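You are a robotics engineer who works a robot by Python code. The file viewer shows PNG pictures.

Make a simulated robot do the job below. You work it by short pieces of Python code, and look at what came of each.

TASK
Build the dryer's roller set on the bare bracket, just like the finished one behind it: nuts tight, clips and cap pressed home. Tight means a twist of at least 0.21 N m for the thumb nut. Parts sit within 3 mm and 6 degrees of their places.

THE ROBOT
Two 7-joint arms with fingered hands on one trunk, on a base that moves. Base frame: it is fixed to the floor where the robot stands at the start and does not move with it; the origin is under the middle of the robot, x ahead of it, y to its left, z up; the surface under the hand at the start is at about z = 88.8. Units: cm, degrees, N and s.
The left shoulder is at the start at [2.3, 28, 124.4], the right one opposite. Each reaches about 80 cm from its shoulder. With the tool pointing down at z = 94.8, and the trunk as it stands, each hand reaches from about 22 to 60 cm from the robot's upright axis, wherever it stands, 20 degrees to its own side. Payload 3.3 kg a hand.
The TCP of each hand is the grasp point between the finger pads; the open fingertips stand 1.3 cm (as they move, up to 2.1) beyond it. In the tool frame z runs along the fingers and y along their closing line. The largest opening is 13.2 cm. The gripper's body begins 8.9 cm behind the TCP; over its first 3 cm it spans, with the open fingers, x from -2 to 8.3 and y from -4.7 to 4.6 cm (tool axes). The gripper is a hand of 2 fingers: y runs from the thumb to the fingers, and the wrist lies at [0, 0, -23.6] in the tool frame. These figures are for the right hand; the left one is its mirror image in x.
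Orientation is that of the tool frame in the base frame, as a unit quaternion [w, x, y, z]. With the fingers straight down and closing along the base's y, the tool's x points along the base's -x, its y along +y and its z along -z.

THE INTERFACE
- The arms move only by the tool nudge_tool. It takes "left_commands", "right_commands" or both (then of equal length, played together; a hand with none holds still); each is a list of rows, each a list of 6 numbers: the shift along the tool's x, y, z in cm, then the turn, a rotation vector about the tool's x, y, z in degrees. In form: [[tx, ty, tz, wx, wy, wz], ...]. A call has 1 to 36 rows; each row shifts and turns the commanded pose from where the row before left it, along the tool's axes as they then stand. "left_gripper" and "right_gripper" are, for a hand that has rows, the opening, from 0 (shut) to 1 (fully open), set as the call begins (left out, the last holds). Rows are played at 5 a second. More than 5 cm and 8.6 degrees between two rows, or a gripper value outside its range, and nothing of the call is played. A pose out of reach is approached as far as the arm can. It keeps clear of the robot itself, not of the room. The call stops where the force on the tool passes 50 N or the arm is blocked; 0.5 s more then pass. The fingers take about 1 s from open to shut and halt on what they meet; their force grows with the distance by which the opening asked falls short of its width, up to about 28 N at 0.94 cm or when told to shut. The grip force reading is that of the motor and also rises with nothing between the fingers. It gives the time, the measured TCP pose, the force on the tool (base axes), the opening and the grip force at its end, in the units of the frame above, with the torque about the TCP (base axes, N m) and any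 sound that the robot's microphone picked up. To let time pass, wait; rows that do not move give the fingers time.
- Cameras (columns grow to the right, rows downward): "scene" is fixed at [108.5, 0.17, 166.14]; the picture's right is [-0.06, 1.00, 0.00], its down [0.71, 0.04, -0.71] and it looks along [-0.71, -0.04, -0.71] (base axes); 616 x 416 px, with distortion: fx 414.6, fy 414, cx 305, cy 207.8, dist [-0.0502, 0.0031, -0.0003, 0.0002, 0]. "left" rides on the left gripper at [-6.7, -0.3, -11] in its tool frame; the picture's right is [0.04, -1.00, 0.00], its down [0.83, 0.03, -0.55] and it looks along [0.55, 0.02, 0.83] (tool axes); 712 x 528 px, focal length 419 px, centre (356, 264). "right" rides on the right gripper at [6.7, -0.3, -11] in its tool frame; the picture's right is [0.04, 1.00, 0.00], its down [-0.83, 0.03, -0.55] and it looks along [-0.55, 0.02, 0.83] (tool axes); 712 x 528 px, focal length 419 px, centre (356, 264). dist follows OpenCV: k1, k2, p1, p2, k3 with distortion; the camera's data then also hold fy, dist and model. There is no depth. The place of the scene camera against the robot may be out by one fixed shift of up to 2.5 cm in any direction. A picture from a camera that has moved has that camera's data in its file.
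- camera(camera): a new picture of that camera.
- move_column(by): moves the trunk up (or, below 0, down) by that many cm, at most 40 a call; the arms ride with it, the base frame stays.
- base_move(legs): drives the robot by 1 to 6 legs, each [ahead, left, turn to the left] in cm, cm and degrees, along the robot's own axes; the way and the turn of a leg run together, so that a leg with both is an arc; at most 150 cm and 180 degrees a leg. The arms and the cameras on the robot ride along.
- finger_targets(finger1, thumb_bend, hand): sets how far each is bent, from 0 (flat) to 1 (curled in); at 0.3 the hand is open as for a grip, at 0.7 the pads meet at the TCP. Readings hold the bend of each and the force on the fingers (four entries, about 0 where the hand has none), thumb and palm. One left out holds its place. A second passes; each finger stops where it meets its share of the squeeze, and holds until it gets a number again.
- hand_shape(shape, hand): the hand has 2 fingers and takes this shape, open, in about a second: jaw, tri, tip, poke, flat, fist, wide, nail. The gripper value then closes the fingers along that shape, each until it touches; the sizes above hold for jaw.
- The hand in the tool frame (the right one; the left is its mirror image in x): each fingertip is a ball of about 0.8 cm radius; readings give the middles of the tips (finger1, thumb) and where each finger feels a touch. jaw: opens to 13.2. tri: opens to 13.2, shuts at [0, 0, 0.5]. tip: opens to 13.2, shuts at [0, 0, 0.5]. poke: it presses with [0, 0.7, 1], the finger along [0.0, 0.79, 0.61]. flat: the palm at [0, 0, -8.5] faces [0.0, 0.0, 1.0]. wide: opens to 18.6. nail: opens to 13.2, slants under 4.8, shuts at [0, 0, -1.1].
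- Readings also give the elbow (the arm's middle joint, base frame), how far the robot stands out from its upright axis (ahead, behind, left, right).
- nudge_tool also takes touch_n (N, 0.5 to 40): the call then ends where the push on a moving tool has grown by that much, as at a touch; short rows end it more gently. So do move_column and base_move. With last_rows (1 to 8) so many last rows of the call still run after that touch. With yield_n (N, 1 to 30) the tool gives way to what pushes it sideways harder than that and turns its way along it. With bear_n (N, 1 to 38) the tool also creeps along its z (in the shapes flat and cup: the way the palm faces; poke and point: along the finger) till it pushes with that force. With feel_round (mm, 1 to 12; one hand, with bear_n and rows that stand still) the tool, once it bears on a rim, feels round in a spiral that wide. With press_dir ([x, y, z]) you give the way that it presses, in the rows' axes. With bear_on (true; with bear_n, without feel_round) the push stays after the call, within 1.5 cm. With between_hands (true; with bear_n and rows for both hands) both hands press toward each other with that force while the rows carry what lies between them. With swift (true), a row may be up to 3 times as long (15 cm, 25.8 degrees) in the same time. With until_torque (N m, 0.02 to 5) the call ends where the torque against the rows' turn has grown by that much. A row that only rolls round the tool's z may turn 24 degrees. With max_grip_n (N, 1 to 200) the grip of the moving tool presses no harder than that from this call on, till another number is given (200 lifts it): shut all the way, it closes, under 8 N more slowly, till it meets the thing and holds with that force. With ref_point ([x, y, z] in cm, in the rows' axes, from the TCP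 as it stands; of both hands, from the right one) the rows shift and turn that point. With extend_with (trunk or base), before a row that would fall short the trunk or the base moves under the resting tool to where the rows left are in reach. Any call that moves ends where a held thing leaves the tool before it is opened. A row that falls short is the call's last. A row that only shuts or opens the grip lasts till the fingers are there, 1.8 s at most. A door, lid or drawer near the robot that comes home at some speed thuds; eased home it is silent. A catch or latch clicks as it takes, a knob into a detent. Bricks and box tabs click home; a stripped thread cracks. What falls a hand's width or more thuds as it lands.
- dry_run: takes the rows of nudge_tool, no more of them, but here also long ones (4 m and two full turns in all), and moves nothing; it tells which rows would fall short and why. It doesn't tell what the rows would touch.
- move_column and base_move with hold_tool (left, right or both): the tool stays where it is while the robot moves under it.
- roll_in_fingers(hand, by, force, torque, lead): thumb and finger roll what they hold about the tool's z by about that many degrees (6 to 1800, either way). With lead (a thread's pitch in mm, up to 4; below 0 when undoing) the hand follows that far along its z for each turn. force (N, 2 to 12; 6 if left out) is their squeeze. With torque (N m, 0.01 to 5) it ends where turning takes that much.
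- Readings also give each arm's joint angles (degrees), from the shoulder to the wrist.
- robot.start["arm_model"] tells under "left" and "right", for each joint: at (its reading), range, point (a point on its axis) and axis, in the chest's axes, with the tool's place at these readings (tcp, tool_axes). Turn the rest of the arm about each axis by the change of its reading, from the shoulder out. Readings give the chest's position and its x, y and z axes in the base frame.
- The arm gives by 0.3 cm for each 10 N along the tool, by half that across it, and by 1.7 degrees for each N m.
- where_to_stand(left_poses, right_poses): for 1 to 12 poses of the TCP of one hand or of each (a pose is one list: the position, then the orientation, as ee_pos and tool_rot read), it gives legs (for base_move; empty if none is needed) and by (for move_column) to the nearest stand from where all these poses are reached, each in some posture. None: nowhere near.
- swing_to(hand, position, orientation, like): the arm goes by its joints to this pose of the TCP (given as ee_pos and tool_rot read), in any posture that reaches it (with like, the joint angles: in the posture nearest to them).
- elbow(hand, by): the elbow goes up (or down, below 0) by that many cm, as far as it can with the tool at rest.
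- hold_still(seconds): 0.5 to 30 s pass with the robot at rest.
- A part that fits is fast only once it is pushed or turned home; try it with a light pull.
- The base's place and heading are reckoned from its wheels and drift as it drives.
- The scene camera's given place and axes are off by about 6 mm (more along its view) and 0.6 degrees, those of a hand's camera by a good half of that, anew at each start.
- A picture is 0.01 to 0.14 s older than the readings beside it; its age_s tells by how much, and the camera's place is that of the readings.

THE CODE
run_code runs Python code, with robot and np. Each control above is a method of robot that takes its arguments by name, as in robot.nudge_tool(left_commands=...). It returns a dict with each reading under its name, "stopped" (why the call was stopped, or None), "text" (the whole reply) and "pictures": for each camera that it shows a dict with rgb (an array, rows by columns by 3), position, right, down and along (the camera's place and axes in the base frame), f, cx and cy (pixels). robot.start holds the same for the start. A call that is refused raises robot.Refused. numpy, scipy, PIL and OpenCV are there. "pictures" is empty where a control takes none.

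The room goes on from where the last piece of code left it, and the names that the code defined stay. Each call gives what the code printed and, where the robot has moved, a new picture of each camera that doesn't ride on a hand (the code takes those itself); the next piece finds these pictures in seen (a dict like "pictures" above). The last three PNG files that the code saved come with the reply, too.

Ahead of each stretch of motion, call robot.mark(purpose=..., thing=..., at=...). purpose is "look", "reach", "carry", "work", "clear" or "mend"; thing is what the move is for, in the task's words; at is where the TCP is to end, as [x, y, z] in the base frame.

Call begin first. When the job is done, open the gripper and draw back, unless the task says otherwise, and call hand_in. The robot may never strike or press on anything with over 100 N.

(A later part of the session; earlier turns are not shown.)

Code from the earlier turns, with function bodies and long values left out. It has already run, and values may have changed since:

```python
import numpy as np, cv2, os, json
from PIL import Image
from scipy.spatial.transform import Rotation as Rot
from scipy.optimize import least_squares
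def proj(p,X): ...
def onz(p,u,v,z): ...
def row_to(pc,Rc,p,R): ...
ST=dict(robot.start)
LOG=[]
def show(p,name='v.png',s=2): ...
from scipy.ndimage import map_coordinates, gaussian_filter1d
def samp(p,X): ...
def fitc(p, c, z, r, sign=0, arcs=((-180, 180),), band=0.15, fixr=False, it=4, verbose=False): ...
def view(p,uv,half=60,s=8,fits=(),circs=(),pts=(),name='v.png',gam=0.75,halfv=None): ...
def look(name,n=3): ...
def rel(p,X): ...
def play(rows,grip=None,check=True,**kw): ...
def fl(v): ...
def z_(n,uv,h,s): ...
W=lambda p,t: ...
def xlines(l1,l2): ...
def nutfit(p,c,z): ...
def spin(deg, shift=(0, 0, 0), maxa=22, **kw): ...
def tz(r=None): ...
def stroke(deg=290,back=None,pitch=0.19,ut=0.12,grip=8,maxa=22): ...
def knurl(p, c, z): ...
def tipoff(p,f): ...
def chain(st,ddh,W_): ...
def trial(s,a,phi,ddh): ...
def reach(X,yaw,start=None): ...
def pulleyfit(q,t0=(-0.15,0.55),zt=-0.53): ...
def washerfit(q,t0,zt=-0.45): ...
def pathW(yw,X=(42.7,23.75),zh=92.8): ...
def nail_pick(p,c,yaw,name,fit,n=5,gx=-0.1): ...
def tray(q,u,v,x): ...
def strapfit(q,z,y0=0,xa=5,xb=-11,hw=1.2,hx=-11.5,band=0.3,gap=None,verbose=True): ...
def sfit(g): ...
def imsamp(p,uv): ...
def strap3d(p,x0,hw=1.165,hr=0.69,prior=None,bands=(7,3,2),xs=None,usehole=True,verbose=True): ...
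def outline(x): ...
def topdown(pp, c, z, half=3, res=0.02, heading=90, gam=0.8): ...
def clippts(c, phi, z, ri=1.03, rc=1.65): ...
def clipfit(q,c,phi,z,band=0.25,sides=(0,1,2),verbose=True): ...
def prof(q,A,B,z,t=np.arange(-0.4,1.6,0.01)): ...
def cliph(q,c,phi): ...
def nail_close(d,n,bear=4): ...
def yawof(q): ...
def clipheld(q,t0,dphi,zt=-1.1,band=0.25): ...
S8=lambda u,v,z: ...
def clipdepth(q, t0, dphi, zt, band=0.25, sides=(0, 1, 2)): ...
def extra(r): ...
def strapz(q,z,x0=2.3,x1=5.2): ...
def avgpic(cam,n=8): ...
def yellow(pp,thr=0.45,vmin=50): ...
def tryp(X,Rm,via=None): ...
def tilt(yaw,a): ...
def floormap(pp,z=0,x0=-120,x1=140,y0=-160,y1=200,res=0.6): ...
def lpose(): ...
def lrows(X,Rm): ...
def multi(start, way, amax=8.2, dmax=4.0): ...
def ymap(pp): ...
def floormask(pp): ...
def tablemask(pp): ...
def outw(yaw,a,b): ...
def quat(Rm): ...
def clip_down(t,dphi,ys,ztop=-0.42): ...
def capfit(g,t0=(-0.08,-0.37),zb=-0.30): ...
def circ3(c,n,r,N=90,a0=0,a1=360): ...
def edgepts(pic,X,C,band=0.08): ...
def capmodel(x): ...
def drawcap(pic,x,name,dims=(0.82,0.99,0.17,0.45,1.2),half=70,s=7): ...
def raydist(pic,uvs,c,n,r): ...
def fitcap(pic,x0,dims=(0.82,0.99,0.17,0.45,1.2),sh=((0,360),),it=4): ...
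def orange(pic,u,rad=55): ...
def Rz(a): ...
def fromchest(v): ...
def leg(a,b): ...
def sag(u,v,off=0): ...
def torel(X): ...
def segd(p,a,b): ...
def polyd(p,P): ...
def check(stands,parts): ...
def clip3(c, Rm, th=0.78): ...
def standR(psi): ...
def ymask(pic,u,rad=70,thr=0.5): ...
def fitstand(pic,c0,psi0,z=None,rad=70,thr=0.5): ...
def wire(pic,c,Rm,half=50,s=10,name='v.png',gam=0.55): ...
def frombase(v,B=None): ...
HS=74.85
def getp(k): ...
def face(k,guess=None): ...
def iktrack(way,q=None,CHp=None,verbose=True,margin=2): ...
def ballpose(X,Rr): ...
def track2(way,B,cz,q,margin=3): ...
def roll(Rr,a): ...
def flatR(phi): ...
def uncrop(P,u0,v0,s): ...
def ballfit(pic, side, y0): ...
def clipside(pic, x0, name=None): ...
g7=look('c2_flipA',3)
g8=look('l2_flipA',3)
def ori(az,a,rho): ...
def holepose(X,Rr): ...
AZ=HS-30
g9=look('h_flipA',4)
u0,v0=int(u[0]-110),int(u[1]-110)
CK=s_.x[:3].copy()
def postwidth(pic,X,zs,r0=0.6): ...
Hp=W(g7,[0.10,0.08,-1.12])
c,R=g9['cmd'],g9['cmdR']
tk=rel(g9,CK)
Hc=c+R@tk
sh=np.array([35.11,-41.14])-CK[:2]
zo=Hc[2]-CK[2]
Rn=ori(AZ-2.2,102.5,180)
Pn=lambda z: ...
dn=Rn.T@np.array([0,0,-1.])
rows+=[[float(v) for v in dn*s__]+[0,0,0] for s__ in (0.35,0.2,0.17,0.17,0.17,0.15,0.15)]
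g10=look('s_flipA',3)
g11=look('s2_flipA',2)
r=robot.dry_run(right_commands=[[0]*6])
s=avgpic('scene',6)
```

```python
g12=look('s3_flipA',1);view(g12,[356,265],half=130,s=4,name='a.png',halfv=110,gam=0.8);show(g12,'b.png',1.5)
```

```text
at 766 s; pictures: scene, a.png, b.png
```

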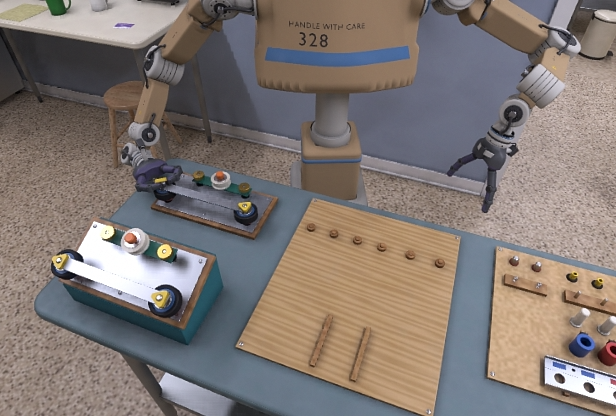

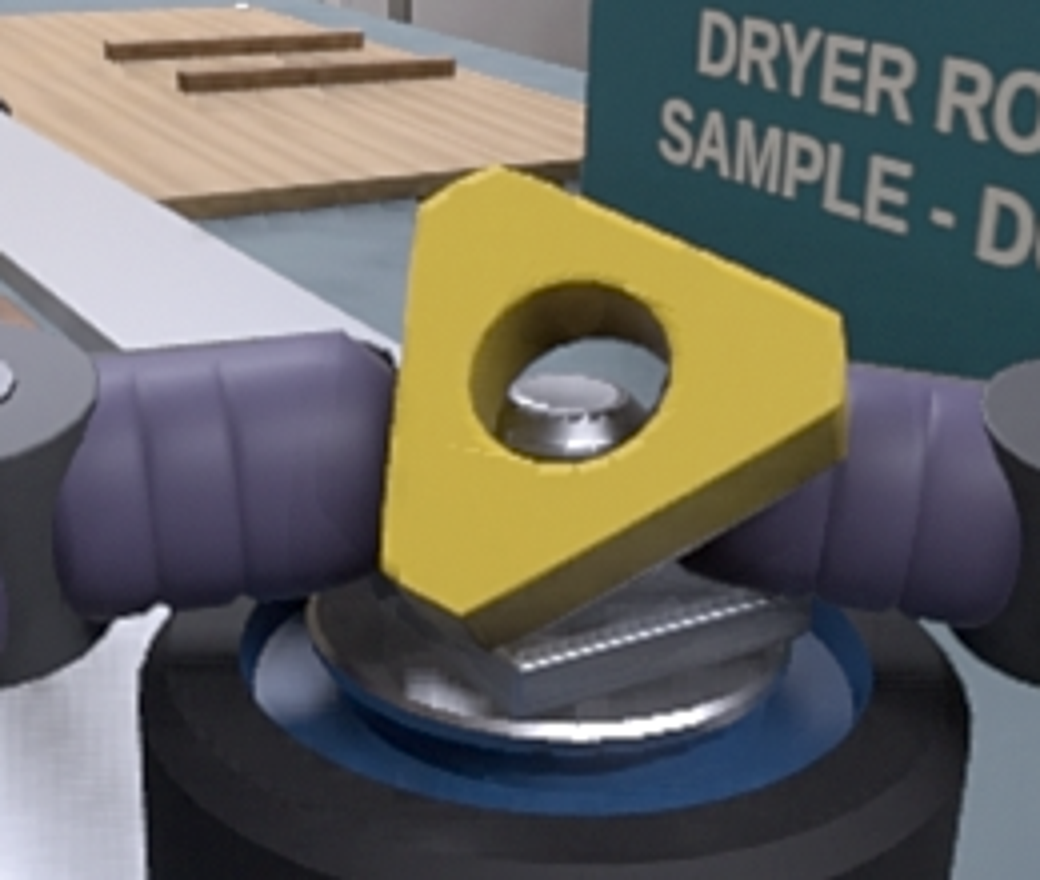

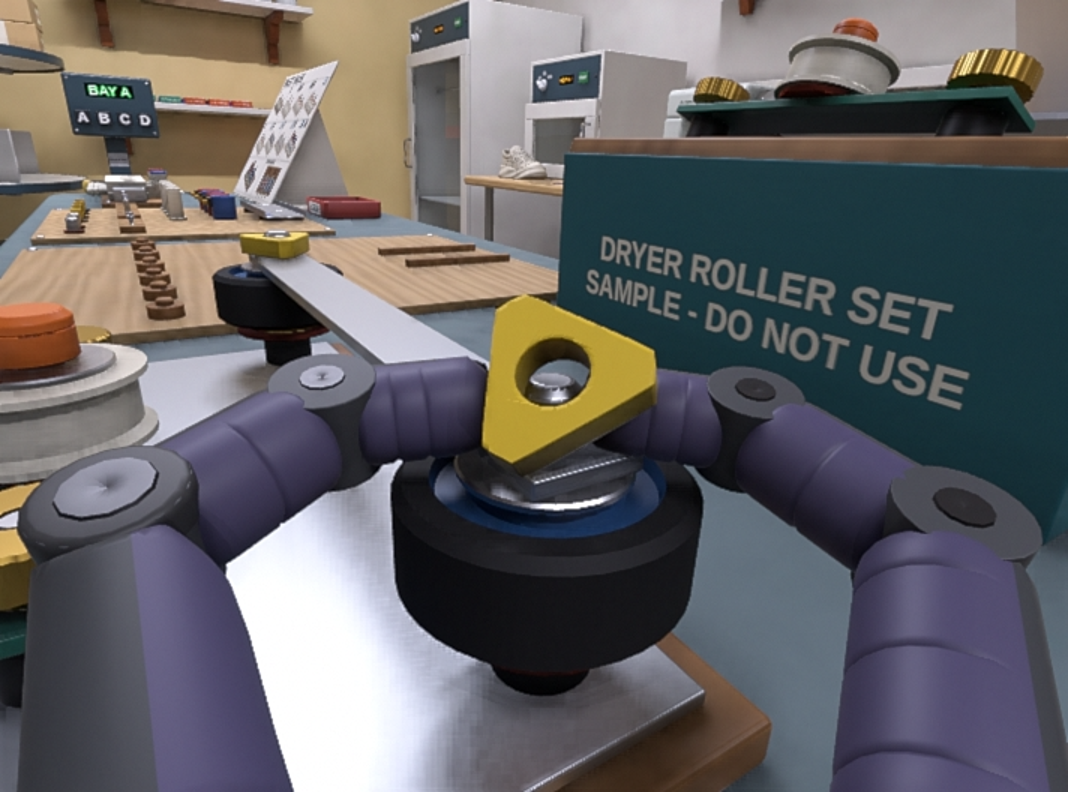

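```python
print(LOG[-1]['right_wrist_torque'],LOG[-1]['right_force'],LOG[-2]['right_wrist_torque'],LOG[-1]['right_joint angles'],LOG[-1]['right_elbow'])
obs=uncrop([(497,167),(420,208),(383,567),(463,617),(843,408),(839,316),(485,650),(843,452)],226,155,4)
best=None
# top face (+ side of the model's axis) seen from above is counter-clockwise: A,B,C,D,E,F
for start in (0,):
    ii=[6+(start+k)%6 for k in range(6)]+[(start+3)%6,(start+4)%6]
    for rv in ([0,0,0],[0.5,-0.5,0]):
        R0=Rot.from_rotvec(np.array(rv)*1.0).as_matrix()@flatR(60)
        s_=least_squares(lambda x:(proj(g12,clip3(x[:3],Rot.from_rotvec(x[3:]).as_matrix()@R0,0.8)[ii])-obs).ravel(),np.r_[34.8,-41.4,96,0,0,0])
        Rk=Rot.from_rotvec(s_.x[3:]).as_matrix()@R0;e=np.sqrt(np.mean(s_.fun**2));print(np.round(s_.x[:3],2),np.round(Rk[:,2],2),round(e,2))
        if best is None or e<best[0]: best=(e,s_.x[:3].copy(),Rk)
_,CL,RL=best;AZn=AZ-2.2;POST=np.array([35.11,-41.14,95.70])
def loc(X): v=Rz(AZn).T@(np.array(X)-POST);return np.round([v[0],-v[1],v[2]],2)   # ahead, right, up from the post's tip
print('centre',loc(CL),'normal',np.round(Rz(AZn).T@RL[:,2]*[1,-1,1],2))
for k,v in enumerate(clip3(CL,RL,0.8)): print('bottom' if k<6 else 'top','ABCDEF'[k%6],loc(v))
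print('balls',[loc(W(g12,t_)) for t_ in ST['right_fingertips']])
for dz in (-0.15,0,0.15): X=onz(g12,*uncrop([(566,394)],226,155,4)[0],95.7+dz);print('tip',loc(X))
wire(g12,CL,RL,half=100,s=5,gam=0.8,name='a.png')
```

```text
[-0.02, -0.04, 0.03] [1.0, -1.8, 4.3] [0.0, 0.0, 0.0] [-22.2, 43.3, -7.4, 57.8, 5.7, 81.4, 131.6] [3.33, -48.24, 111.24]
[ 34.81 -41.44  95.89] [-0.66 -0.29  0.7 ] 0.75
[ 34.81 -41.44  95.89] [-0.66 -0.29  0.7 ] 0.75
centre [-0.42  0.01  0.19] normal [-0.68 -0.23  0.7 ]
bottom A [ 1.08 -0.4   0.94]
bottom B [ 0.97 -0.91  0.67]
bottom C [-0.86 -0.99 -1.15]
bottom D [-1.16 -0.51 -1.29]
bottom E [-0.66  1.71 -0.06]
bottom F [-0.25  1.73  0.35]
top A [ 0.54 -0.59  1.5 ]
top B [ 0.42 -1.09  1.22]
top C [-1.41 -1.18 -0.6 ]
top D [-1.71 -0.69 -0.73]
top E [-1.21  1.53  0.49]
top F [-0.8   1.54  0.9 ]
balls [array([-0.17,  1.15, -0.31]), array([-0.12, -1.86, -0.3 ])]
tip [ 0.62 -0.03 -0.15]
tip [ 0.19 -0.05  0.  ]
tip [-0.23 -0.07  0.15]
at 766 s; pictures: a.png
```

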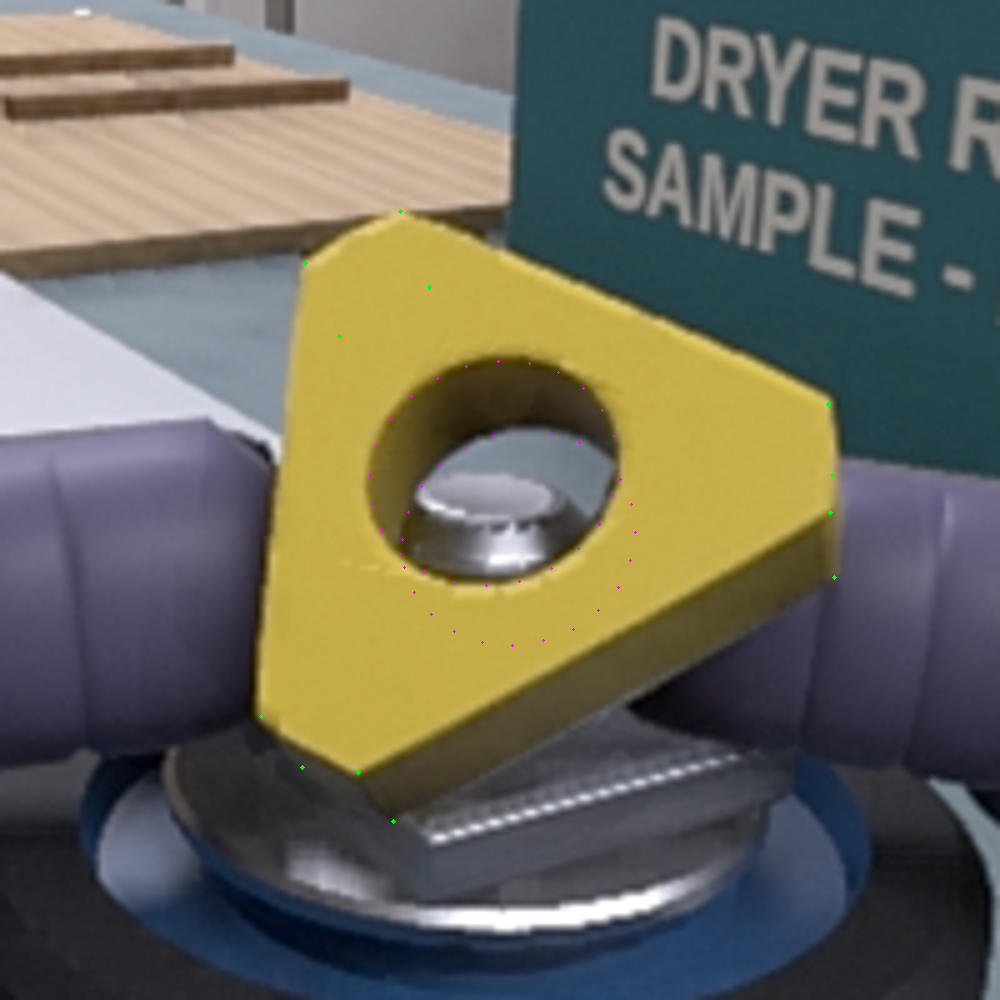

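```python
robot.mark(purpose='mend',thing='yellow clip',at=fl(g12['cmd']+Rz(AZn)@[0.8,0,0.15]))
Rn=g12['cmdR']
def hv(a,r_,u_): return [float(v) for v in Rn.T@(Rz(AZn)@np.array([a,-r_,u_]))]+[0,0,0]
r=play([hv(0.15,0,0.12),hv(0.2,0,0.03)],grip=2.15/13.2);extra(r);print(r['right_fingertips'],r['right_finger forces'],r.get('right_touch'))
g13=look('e1_flipA',1);view(g13,[356,265],half=130,s=4,name='a.png',halfv=110,gam=0.8)
```

```text
t 767.3 p [36.07, -40.14, 95.78] yaw -137.4 tilt 102.4 F [0.3, 0.1, 0.9] w 2.04 g 0.0 stop: None
[]
[[0.02, 1.87, -1.07], [-0.02, -1.87, -1.23]] [0.0, 0.1, 0.1, 0.1, 0.1, 0.0] None
at 768 s; pictures: scene, a.png
```

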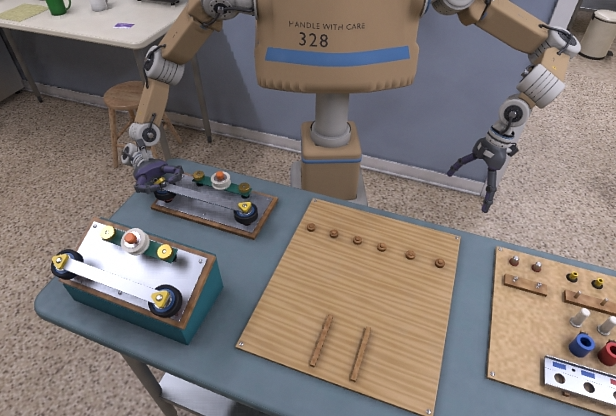

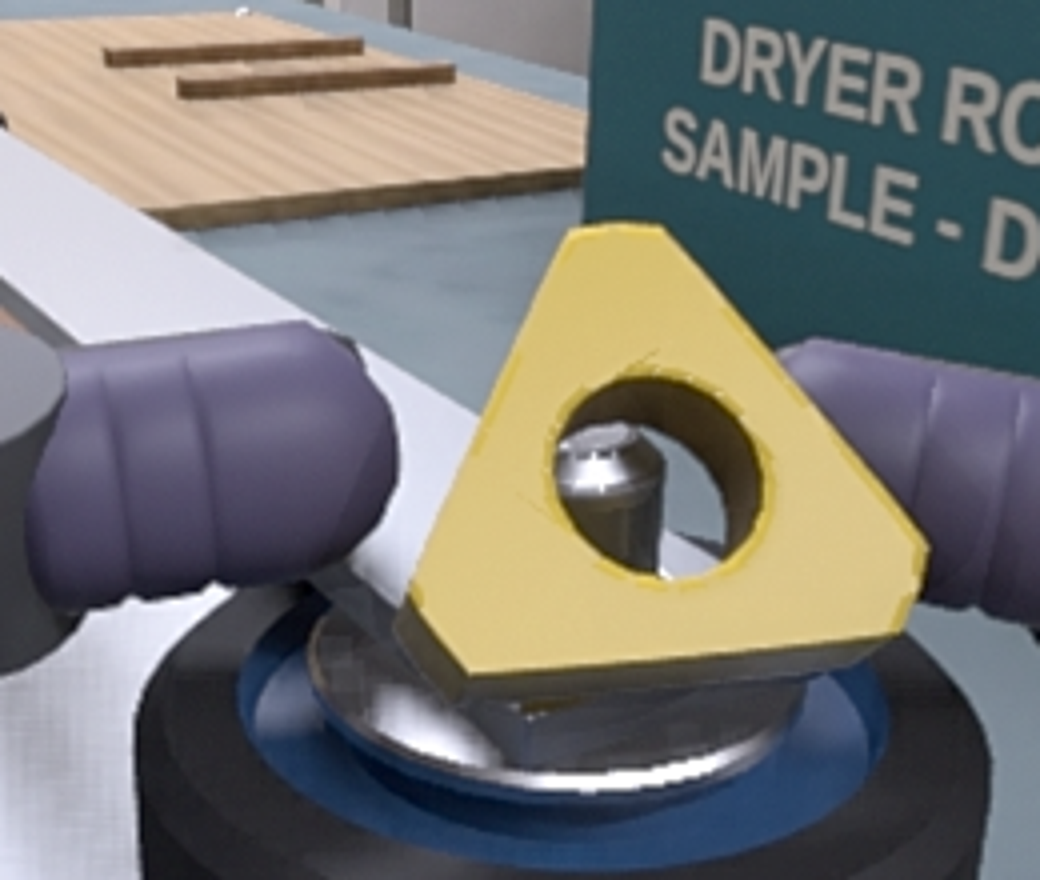

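```python
g14=look('e2_flipA',3);view(g14,[370,280],half=90,s=7,name='b.png',halfv=80,gam=0.65)
def pnp6(pic,pts,u0,v0,s,ii,c0,R0):
    obs=uncrop(pts,u0,v0,s)
    s_=least_squares(lambda x:(proj(pic,clip3(x[:3],Rot.from_rotvec(x[3:]).as_matrix()@R0,0.8)[ii])-obs).ravel(),np.r_[c0,0,0,0])
    Rk=Rot.from_rotvec(s_.x[3:]).as_matrix()@R0;print('rms %.2f'%np.sqrt(np.mean(s_.fun**2)),'centre',loc(s_.x[:3]),'normal',np.round(Rz(AZn).T@Rk[:,2]*[1,-1,1],2))
    for k,v in enumerate(clip3(s_.x[:3],Rk,0.8)): print('bottom' if k<6 else 'top','ABCDEF'[k%6],loc(v),end='; ')
    print();return s_.x[:3],Rk
CL,RL=pnp6(g14,[(662,226),(570,228),(408,592),(470,676),(903,632),(930,548),(392,628),(450,706),(852,665)],226,155,4,[6,7,8,9,10,11,2,3,4],CL,RL)
print('balls',[loc(W(g14,t_)) for t_ in ST['right_fingertips']]);wire(g14,CL,RL,half=100,s=5,gam=0.8,name='a.png')
for dz in (0,0.07,0.15): X=onz(g14,*uncrop([(597,437)],226,155,4)[0],95.7+dz);print('tip',loc(X))
```

```text
rms 0.19 centre [-0.7   0.47 -0.1 ] normal [-0.73  0.15  0.67]
bottom A [0.74 0.43 0.87]; bottom B [ 0.61 -0.14  0.86]; bottom C [-1.13 -1.04 -0.82]; bottom D [-1.4  -0.67 -1.19]; bottom E [-0.83  1.85 -1.14]; bottom F [-0.44  2.05 -0.76]; top A [0.16 0.55 1.41]; top B [ 0.03 -0.02  1.4 ]; top C [-1.72 -0.92 -0.29]; top D [-1.98 -0.55 -0.66]; top E [-1.41  1.97 -0.6 ]; top F [-1.02  2.17 -0.22]; 
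balls [array([ 0.43,  1.84, -0.19]), array([ 0.28, -1.9 , -0.26])]
tip [0.07 0.22 0.  ]
tip [-0.12  0.2   0.07]
tip [-0.33  0.19  0.15]
at 768 s; pictures: scene, b.png, a.png
```

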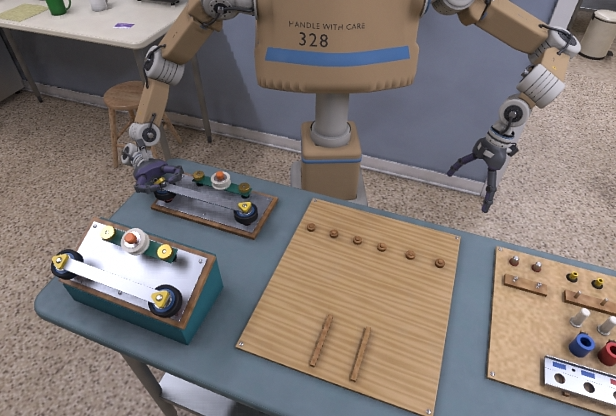

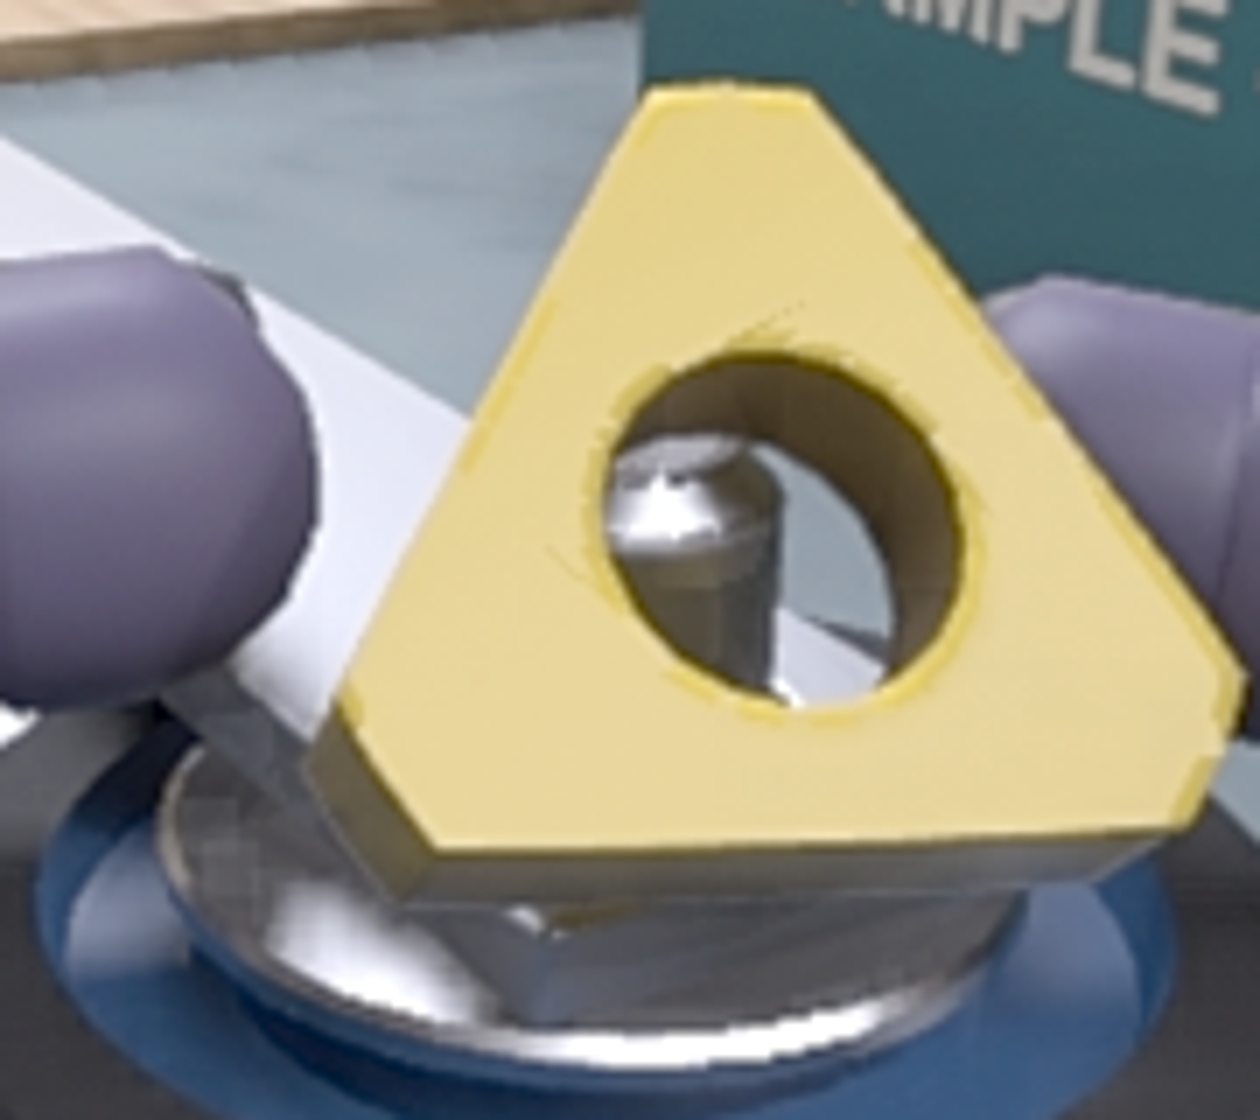

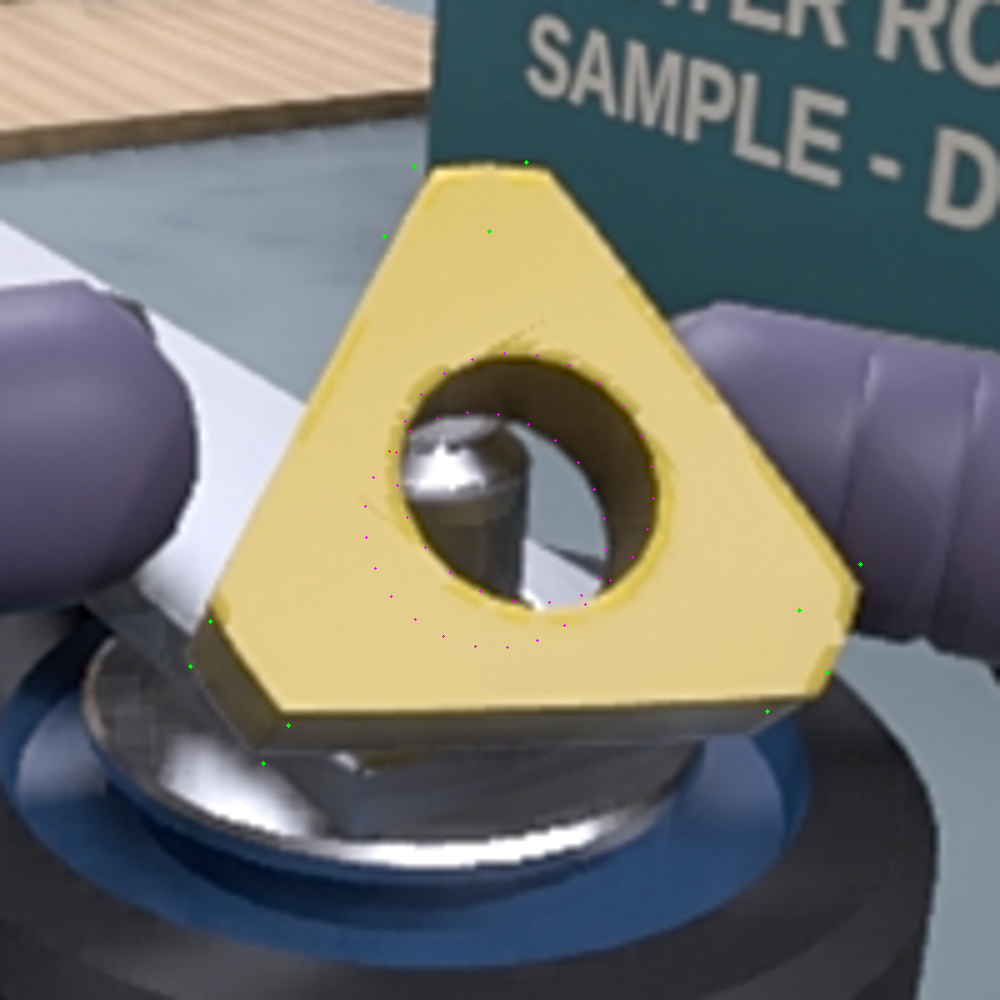

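```python
g15=look('e3_flipA',3);view(g15,[370,280],half=90,s=7,name='b.png',halfv=80,gam=0.65)
print(np.abs(g15['rgb'].astype(float)-g14['rgb'])[200:340,320:470].mean(),g15['T'],g14['T'],g13['T'])
```

```text
6.526301587301587 [ 36.18 -40.12  95.73] [ 36.18 -40.12  95.73] [ 36.18 -40.11  95.73]
at 768 s; pictures: scene, b.png
```

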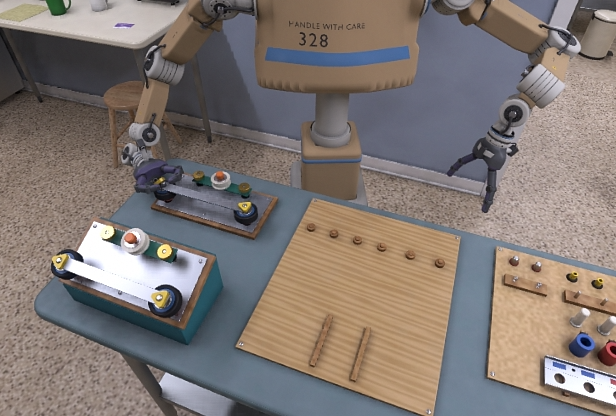

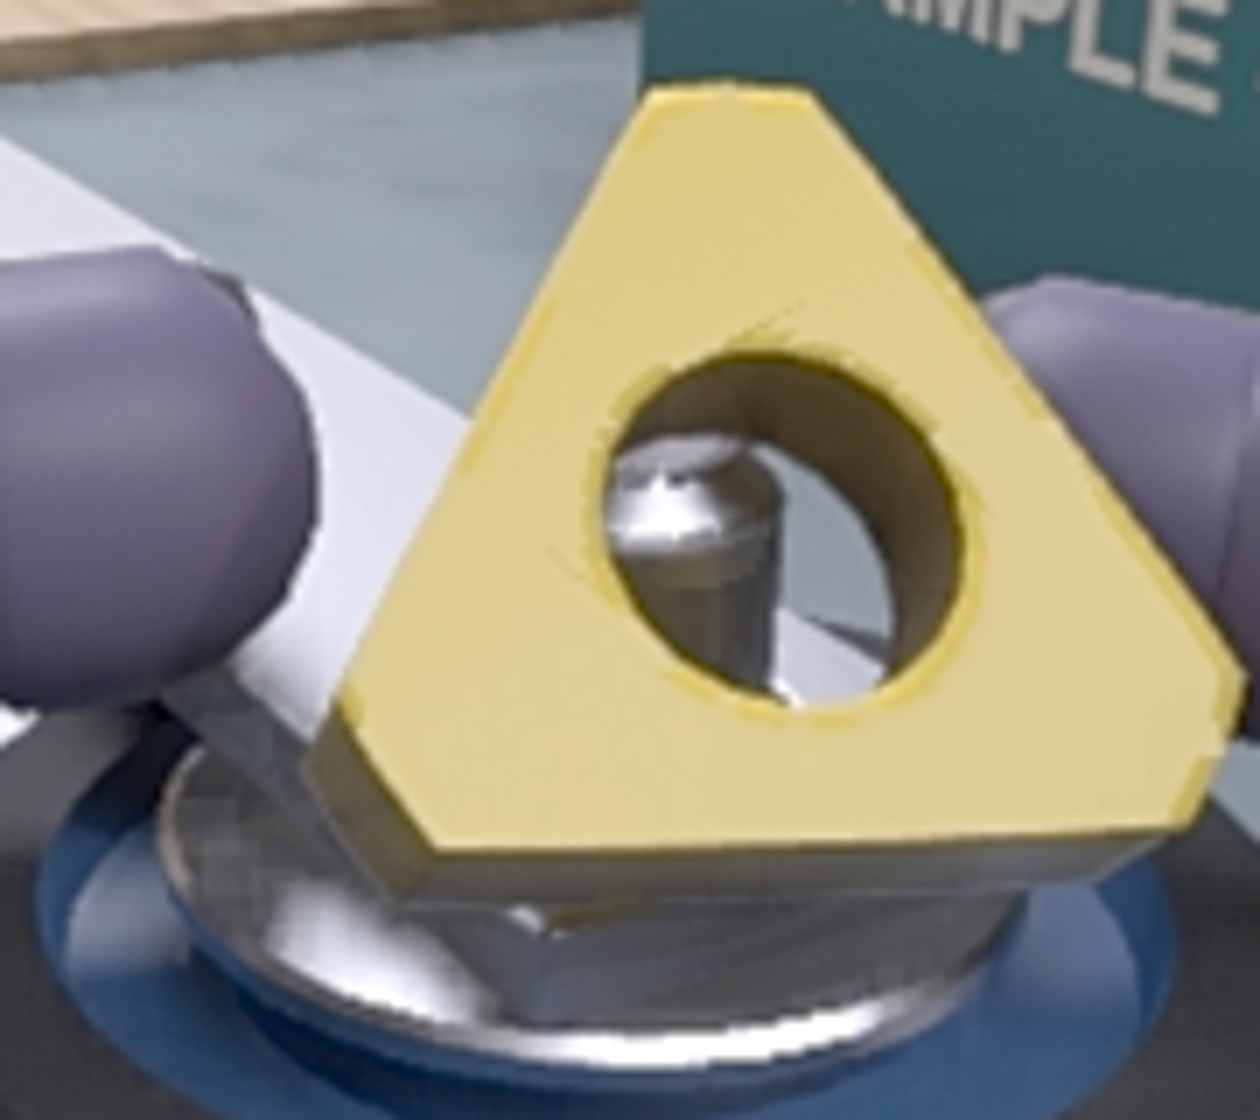

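```python
CL,RL=pnp6(g15,[(812,92),(648,90),(340,700),(436,851),(1185,826),(1246,682),(303,765),(402,906),(1095,878)],280,200,7,[6,7,8,9,10,11,2,3,4],CL,RL)
print('balls',[loc(W(g15,t_)) for t_ in ST['right_fingertips']],'cam',loc(g15['position']))
wire(g15,CL,RL,half=100,s=5,gam=0.8,name='a.png')
# the post and strap in the same picture
print('post width',postwidth(g15,W(g15,rel(g15,POST))+Rz(AZn)@[0,-0.1,0],(95.2,)))
for z in (94.45,94.55,94.65): print(z,'strap corner',loc(onz(g15,*uncrop([(548,935)],280,200,7)[0],z)))
for z in (93.6,93.75,93.9):
    fb=fitc(g15,POST,z-0.15,2.93,band=0.3,arcs=((65,100),(-100,-65)),sign=1);print(z,loc(fb['c']),round(fb['r'],3))
for k in ('e1_flipA',): pass
V=clip3(CL,RL,0.8);cor=(V[4]+V[5]+V[10]+V[11])/4;fla=(V[1]+V[2]+V[7]+V[8])/4;ax=(cor-fla)/np.linalg.norm(cor-fla);print(loc(cor),loc(fla),loc(cor+0.63*ax),loc(fla-0.63*ax))
# distance from finger1's last link to the clip
f1=W(g15,ST['right_fingertips'][0]);dl=g15['TR']@np.array([0,0.9,-0.43])
from scipy.spatial import ConvexHull
Hh=ConvexHull(V)
print([round(float((Hh.equations[:,:3]@(f1+dl*k)+Hh.equations[:,3]).max()),2) for k in (0,0.5,1,1.5)])
```

```text
rms 0.41 centre [-0.64  0.5  -0.15] normal [-0.72  0.18  0.67]
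bottom A [0.81 0.53 0.81]; bottom B [ 0.69 -0.04  0.83]; bottom C [-1.05 -1.06 -0.79]; bottom D [-1.33 -0.72 -1.18]; bottom E [-0.79  1.81 -1.28]; bottom F [-0.4   2.04 -0.91]; top A [0.23 0.67 1.34]; top B [0.11 0.1  1.36]; top C [-1.63 -0.92 -0.26]; top D [-1.9  -0.57 -0.64]; top E [-1.37  1.95 -0.74]; top F [-0.98  2.18 -0.38]; 
balls [array([ 0.43,  1.84, -0.19]), array([ 0.28, -1.9 , -0.26])] cam [-10.16  -0.5    3.9 ]
post width [(np.float64(0.546), np.float64(0.018))]
94.45 strap corner [-1.36 -0.19 -1.25]
94.55 strap corner [-1.53 -0.2  -1.15]
94.65 strap corner [-1.7  -0.21 -1.05]
93.6 [ 0.49  0.1  -2.25] 3.034
93.75 [ 0.22  0.09 -2.1 ] 2.96
93.9 [-0.04  0.07 -1.95] 2.886
[-0.88  1.99 -0.83] [-0.47 -0.48  0.29] [-0.98  2.56 -1.08] [-0.38 -1.05  0.54]
[0.51, 0.75, 0.98, 1.21]
at 768 s; pictures: a.png
```

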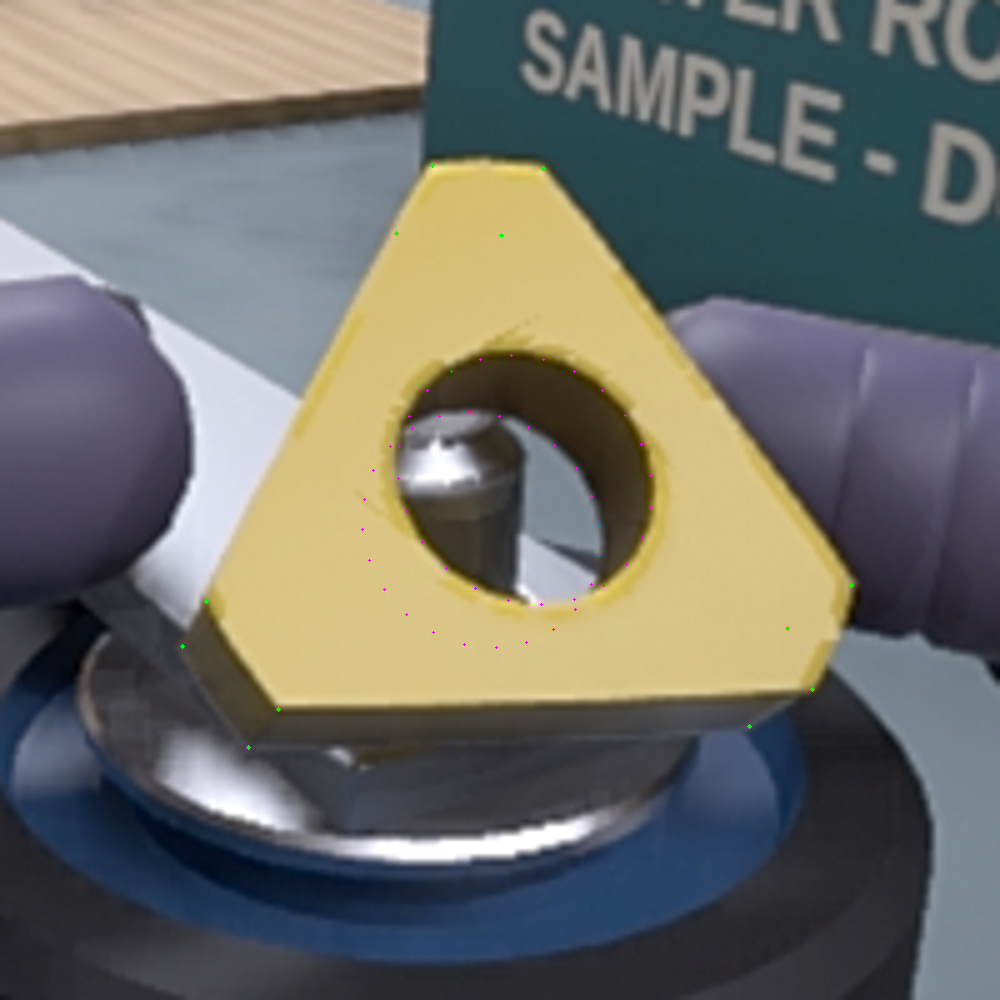

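```python
r=play([hv(0.1,0,0),hv(0.1,0,0),hv(0.1,0.02,0),hv(0.1,0.02,0),[0]*6]);extra(r)
g16=look('e4_flipA',1);g16=look('e4_flipA',2);view(g16,[370,285],half=100,s=6,name='b.png',halfv=85,gam=0.65)
```

```text
t 768.9 p [36.47, -39.91, 95.84] yaw -137.4 tilt 102.6 F [-0.5, 0.0, 0.4] w 2.09 g 0.0 stop: None
[]
at 769 s; pictures: scene, b.png
```

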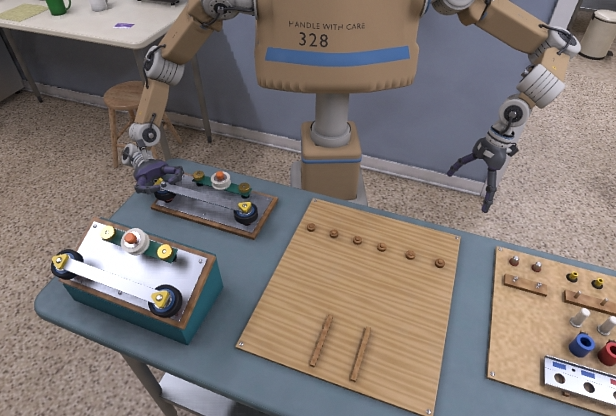

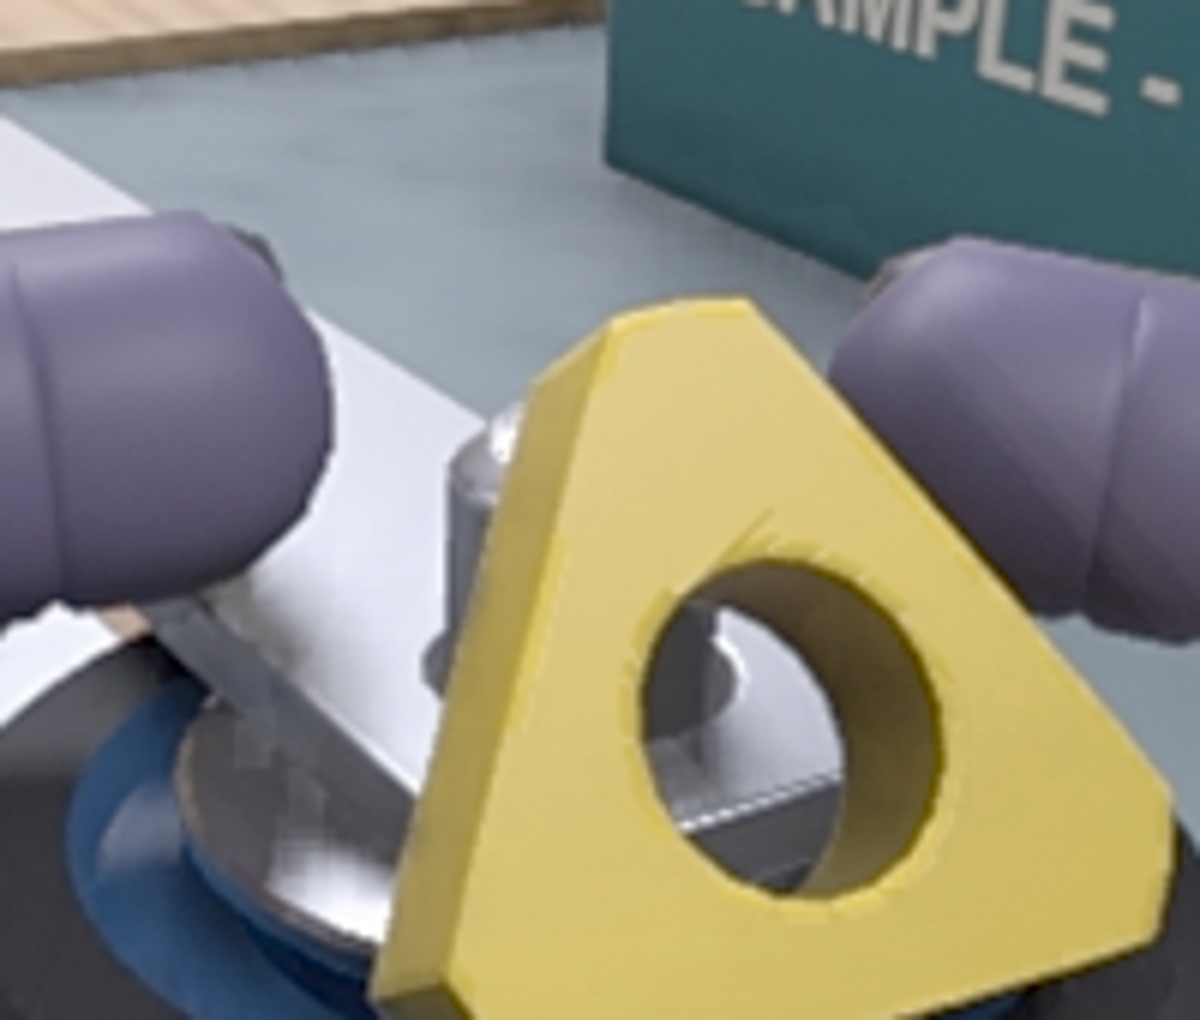

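```python
g17=look('e5_flipA',4);view(g17,[400,315],half=90,s=7,name='b.png',halfv=85,gam=0.65);show(g17,'a.png',1.5)
```

```text
at 769 s; pictures: scene, b.png, a.png
```

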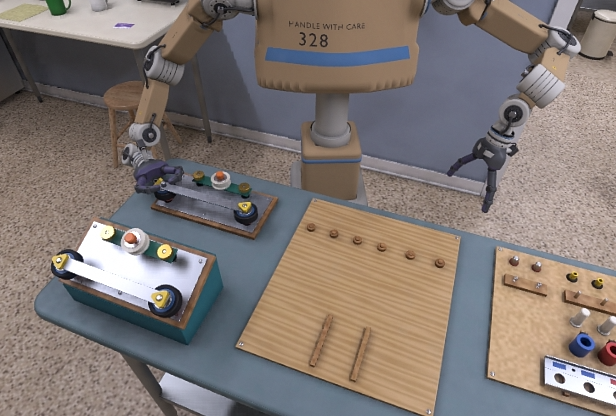

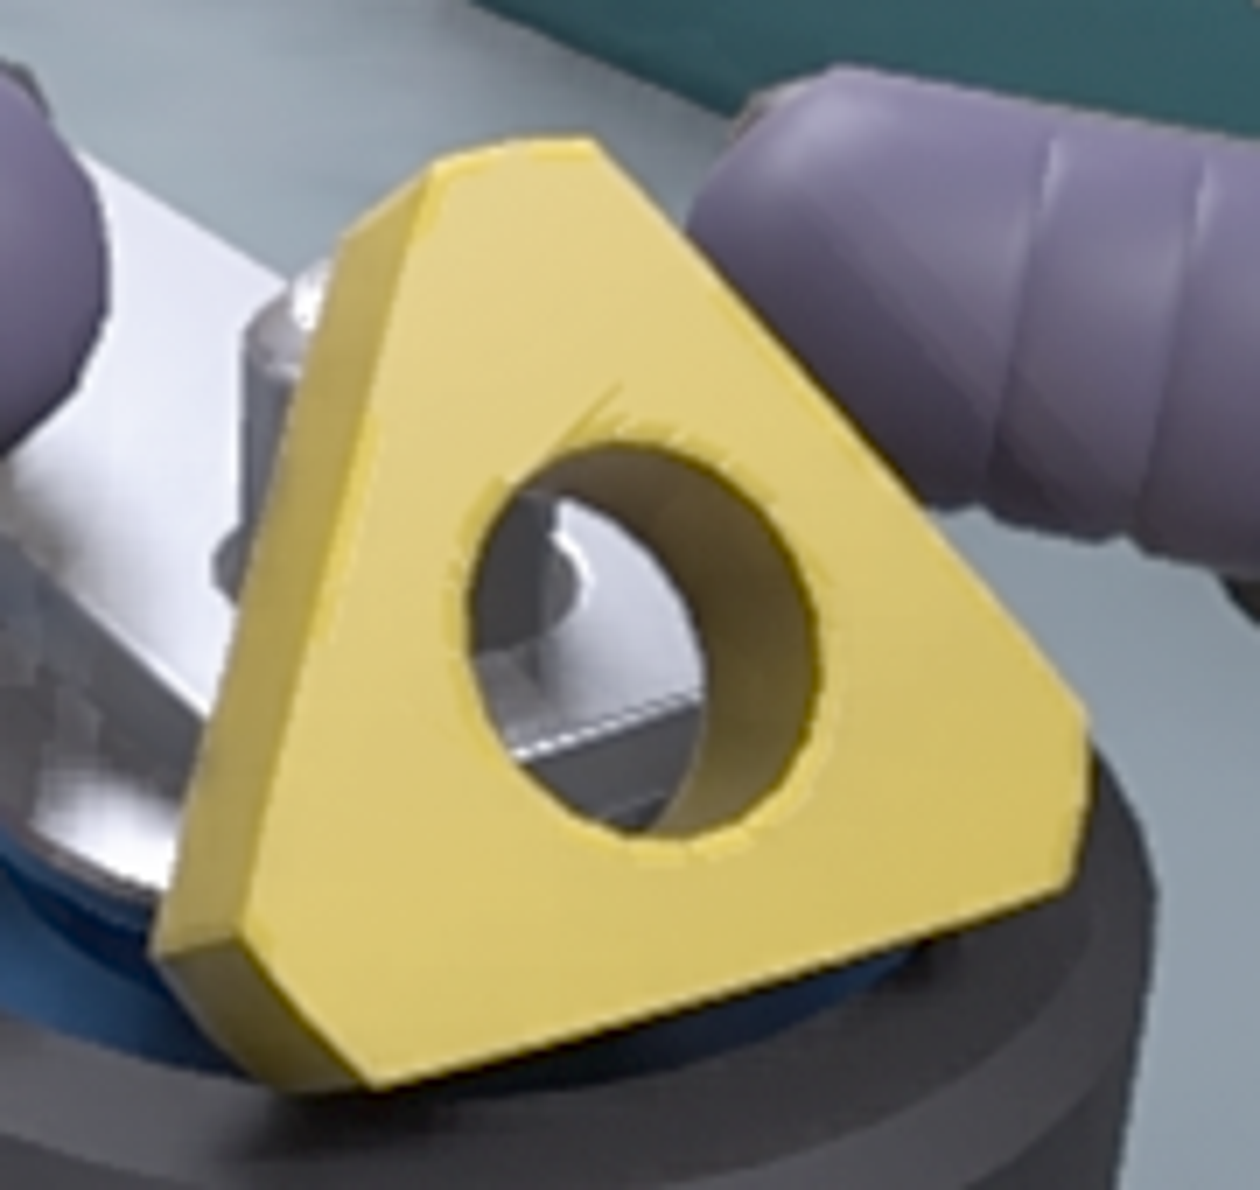

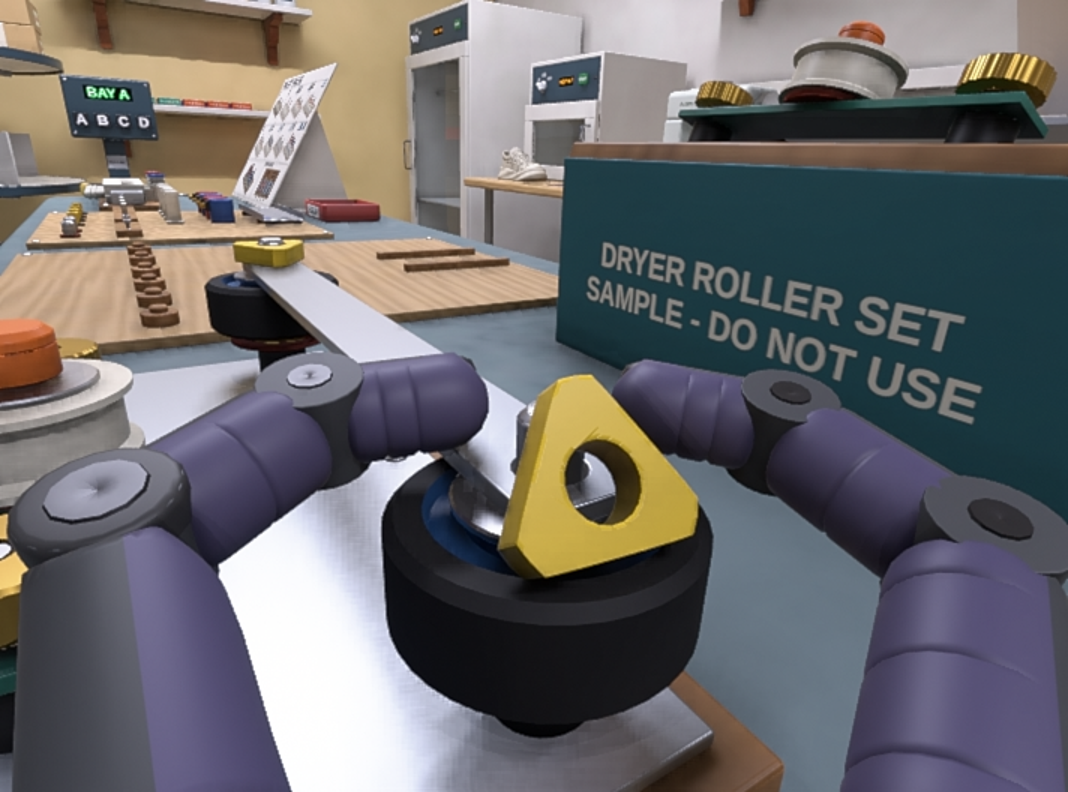

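```python
CL,RL=pnp6(g17,[(592,138),(433,168),(240,928),(376,1090),(1068,886),(1091,722),(345,238),(152,955),(285,1098)],310,230,7,[6,7,8,9,10,11,1,2,3],CL,RL)
print('balls',[loc(W(g17,t_)) for t_ in ST['right_fingertips']],'cam',loc(g17['position']))
V=clip3(CL,RL,0.8)
def uv_(X): v=Rz(HS).T@(np.array(X)-POST);return np.round(v,2)     # along the strap, left of it, up
print('centre',uv_(CL),'normal',np.round(Rz(HS).T@RL[:,2],2),'tilt',np.degrees(np.arccos(RL[2,2])))
for k in range(12): print('ABCDEF'[k%6]+("'" if k<6 else ''),uv_(V[k]),end=' ')
print()
for nme,cc,ff in (('EF',(4,5),(1,2)),('CD',(2,3),(5,0))):
    cor=V[[cc[0],cc[1],cc[0]+6,cc[1]+6]].mean(0);fla=V[[ff[0],ff[1],ff[0]+6,ff[1]+6]].mean(0);ax=(cor-fla)/np.linalg.norm(cor-fla);print(nme,'balls',uv_(cor+0.63*ax),uv_(fla-0.63*ax),'axis',np.round(Rz(HS).T@ax,2))
wire(g17,CL,RL,half=100,s=5,gam=0.8,name='a.png')
```

```text
rms 0.56 centre [-1.22  0.71 -0.81] normal [-0.71  0.34  0.61]
bottom A [0.11 0.38 0.26]; bottom B [-0.15 -0.14  0.25]; bottom C [-1.95 -0.69 -1.52]; bottom D [-2.1  -0.29 -1.92]; bottom E [-0.97  2.03 -1.91]; bottom F [-0.56  2.15 -1.5 ]; top A [-0.46  0.66  0.75]; top B [-0.72  0.13  0.74]; top C [-2.52 -0.42 -1.03]; top D [-2.67 -0.02 -1.43]; top E [-1.53  2.3  -1.41]; top F [-1.13  2.43 -1.01]; 
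balls [array([ 0.8 ,  1.92, -0.15]), array([ 0.74, -1.9 , -0.17])] cam [-9.79 -0.42  3.93]
centre [-1.41  0.05 -0.81] normal [-0.78  0.09  0.61] tilt 52.11806620622429
A' [-0.11 -0.38  0.26] B' [-0.05  0.2   0.25] C' [-1.28  1.63 -1.52] D' [-1.62  1.37 -1.92] E' [-1.9  -1.2  -1.91] F' [-1.62 -1.52 -1.5 ] A [-0.74 -0.31  0.75] B [-0.68  0.27  0.74] C [-1.91  1.7  -1.03] D [-2.25  1.44 -1.43] E [-2.53 -1.13 -1.41] F [-2.25 -1.45 -1.01] 
EF balls [-2.32 -1.85 -1.71] [-0.73  1.47 -0.14] axis [-0.4  -0.83 -0.39]
CD balls [-1.9   2.09 -1.72] [-1.05 -1.48 -0.13] axis [-0.21  0.89 -0.4 ]
at 769 s; pictures: a.png
```

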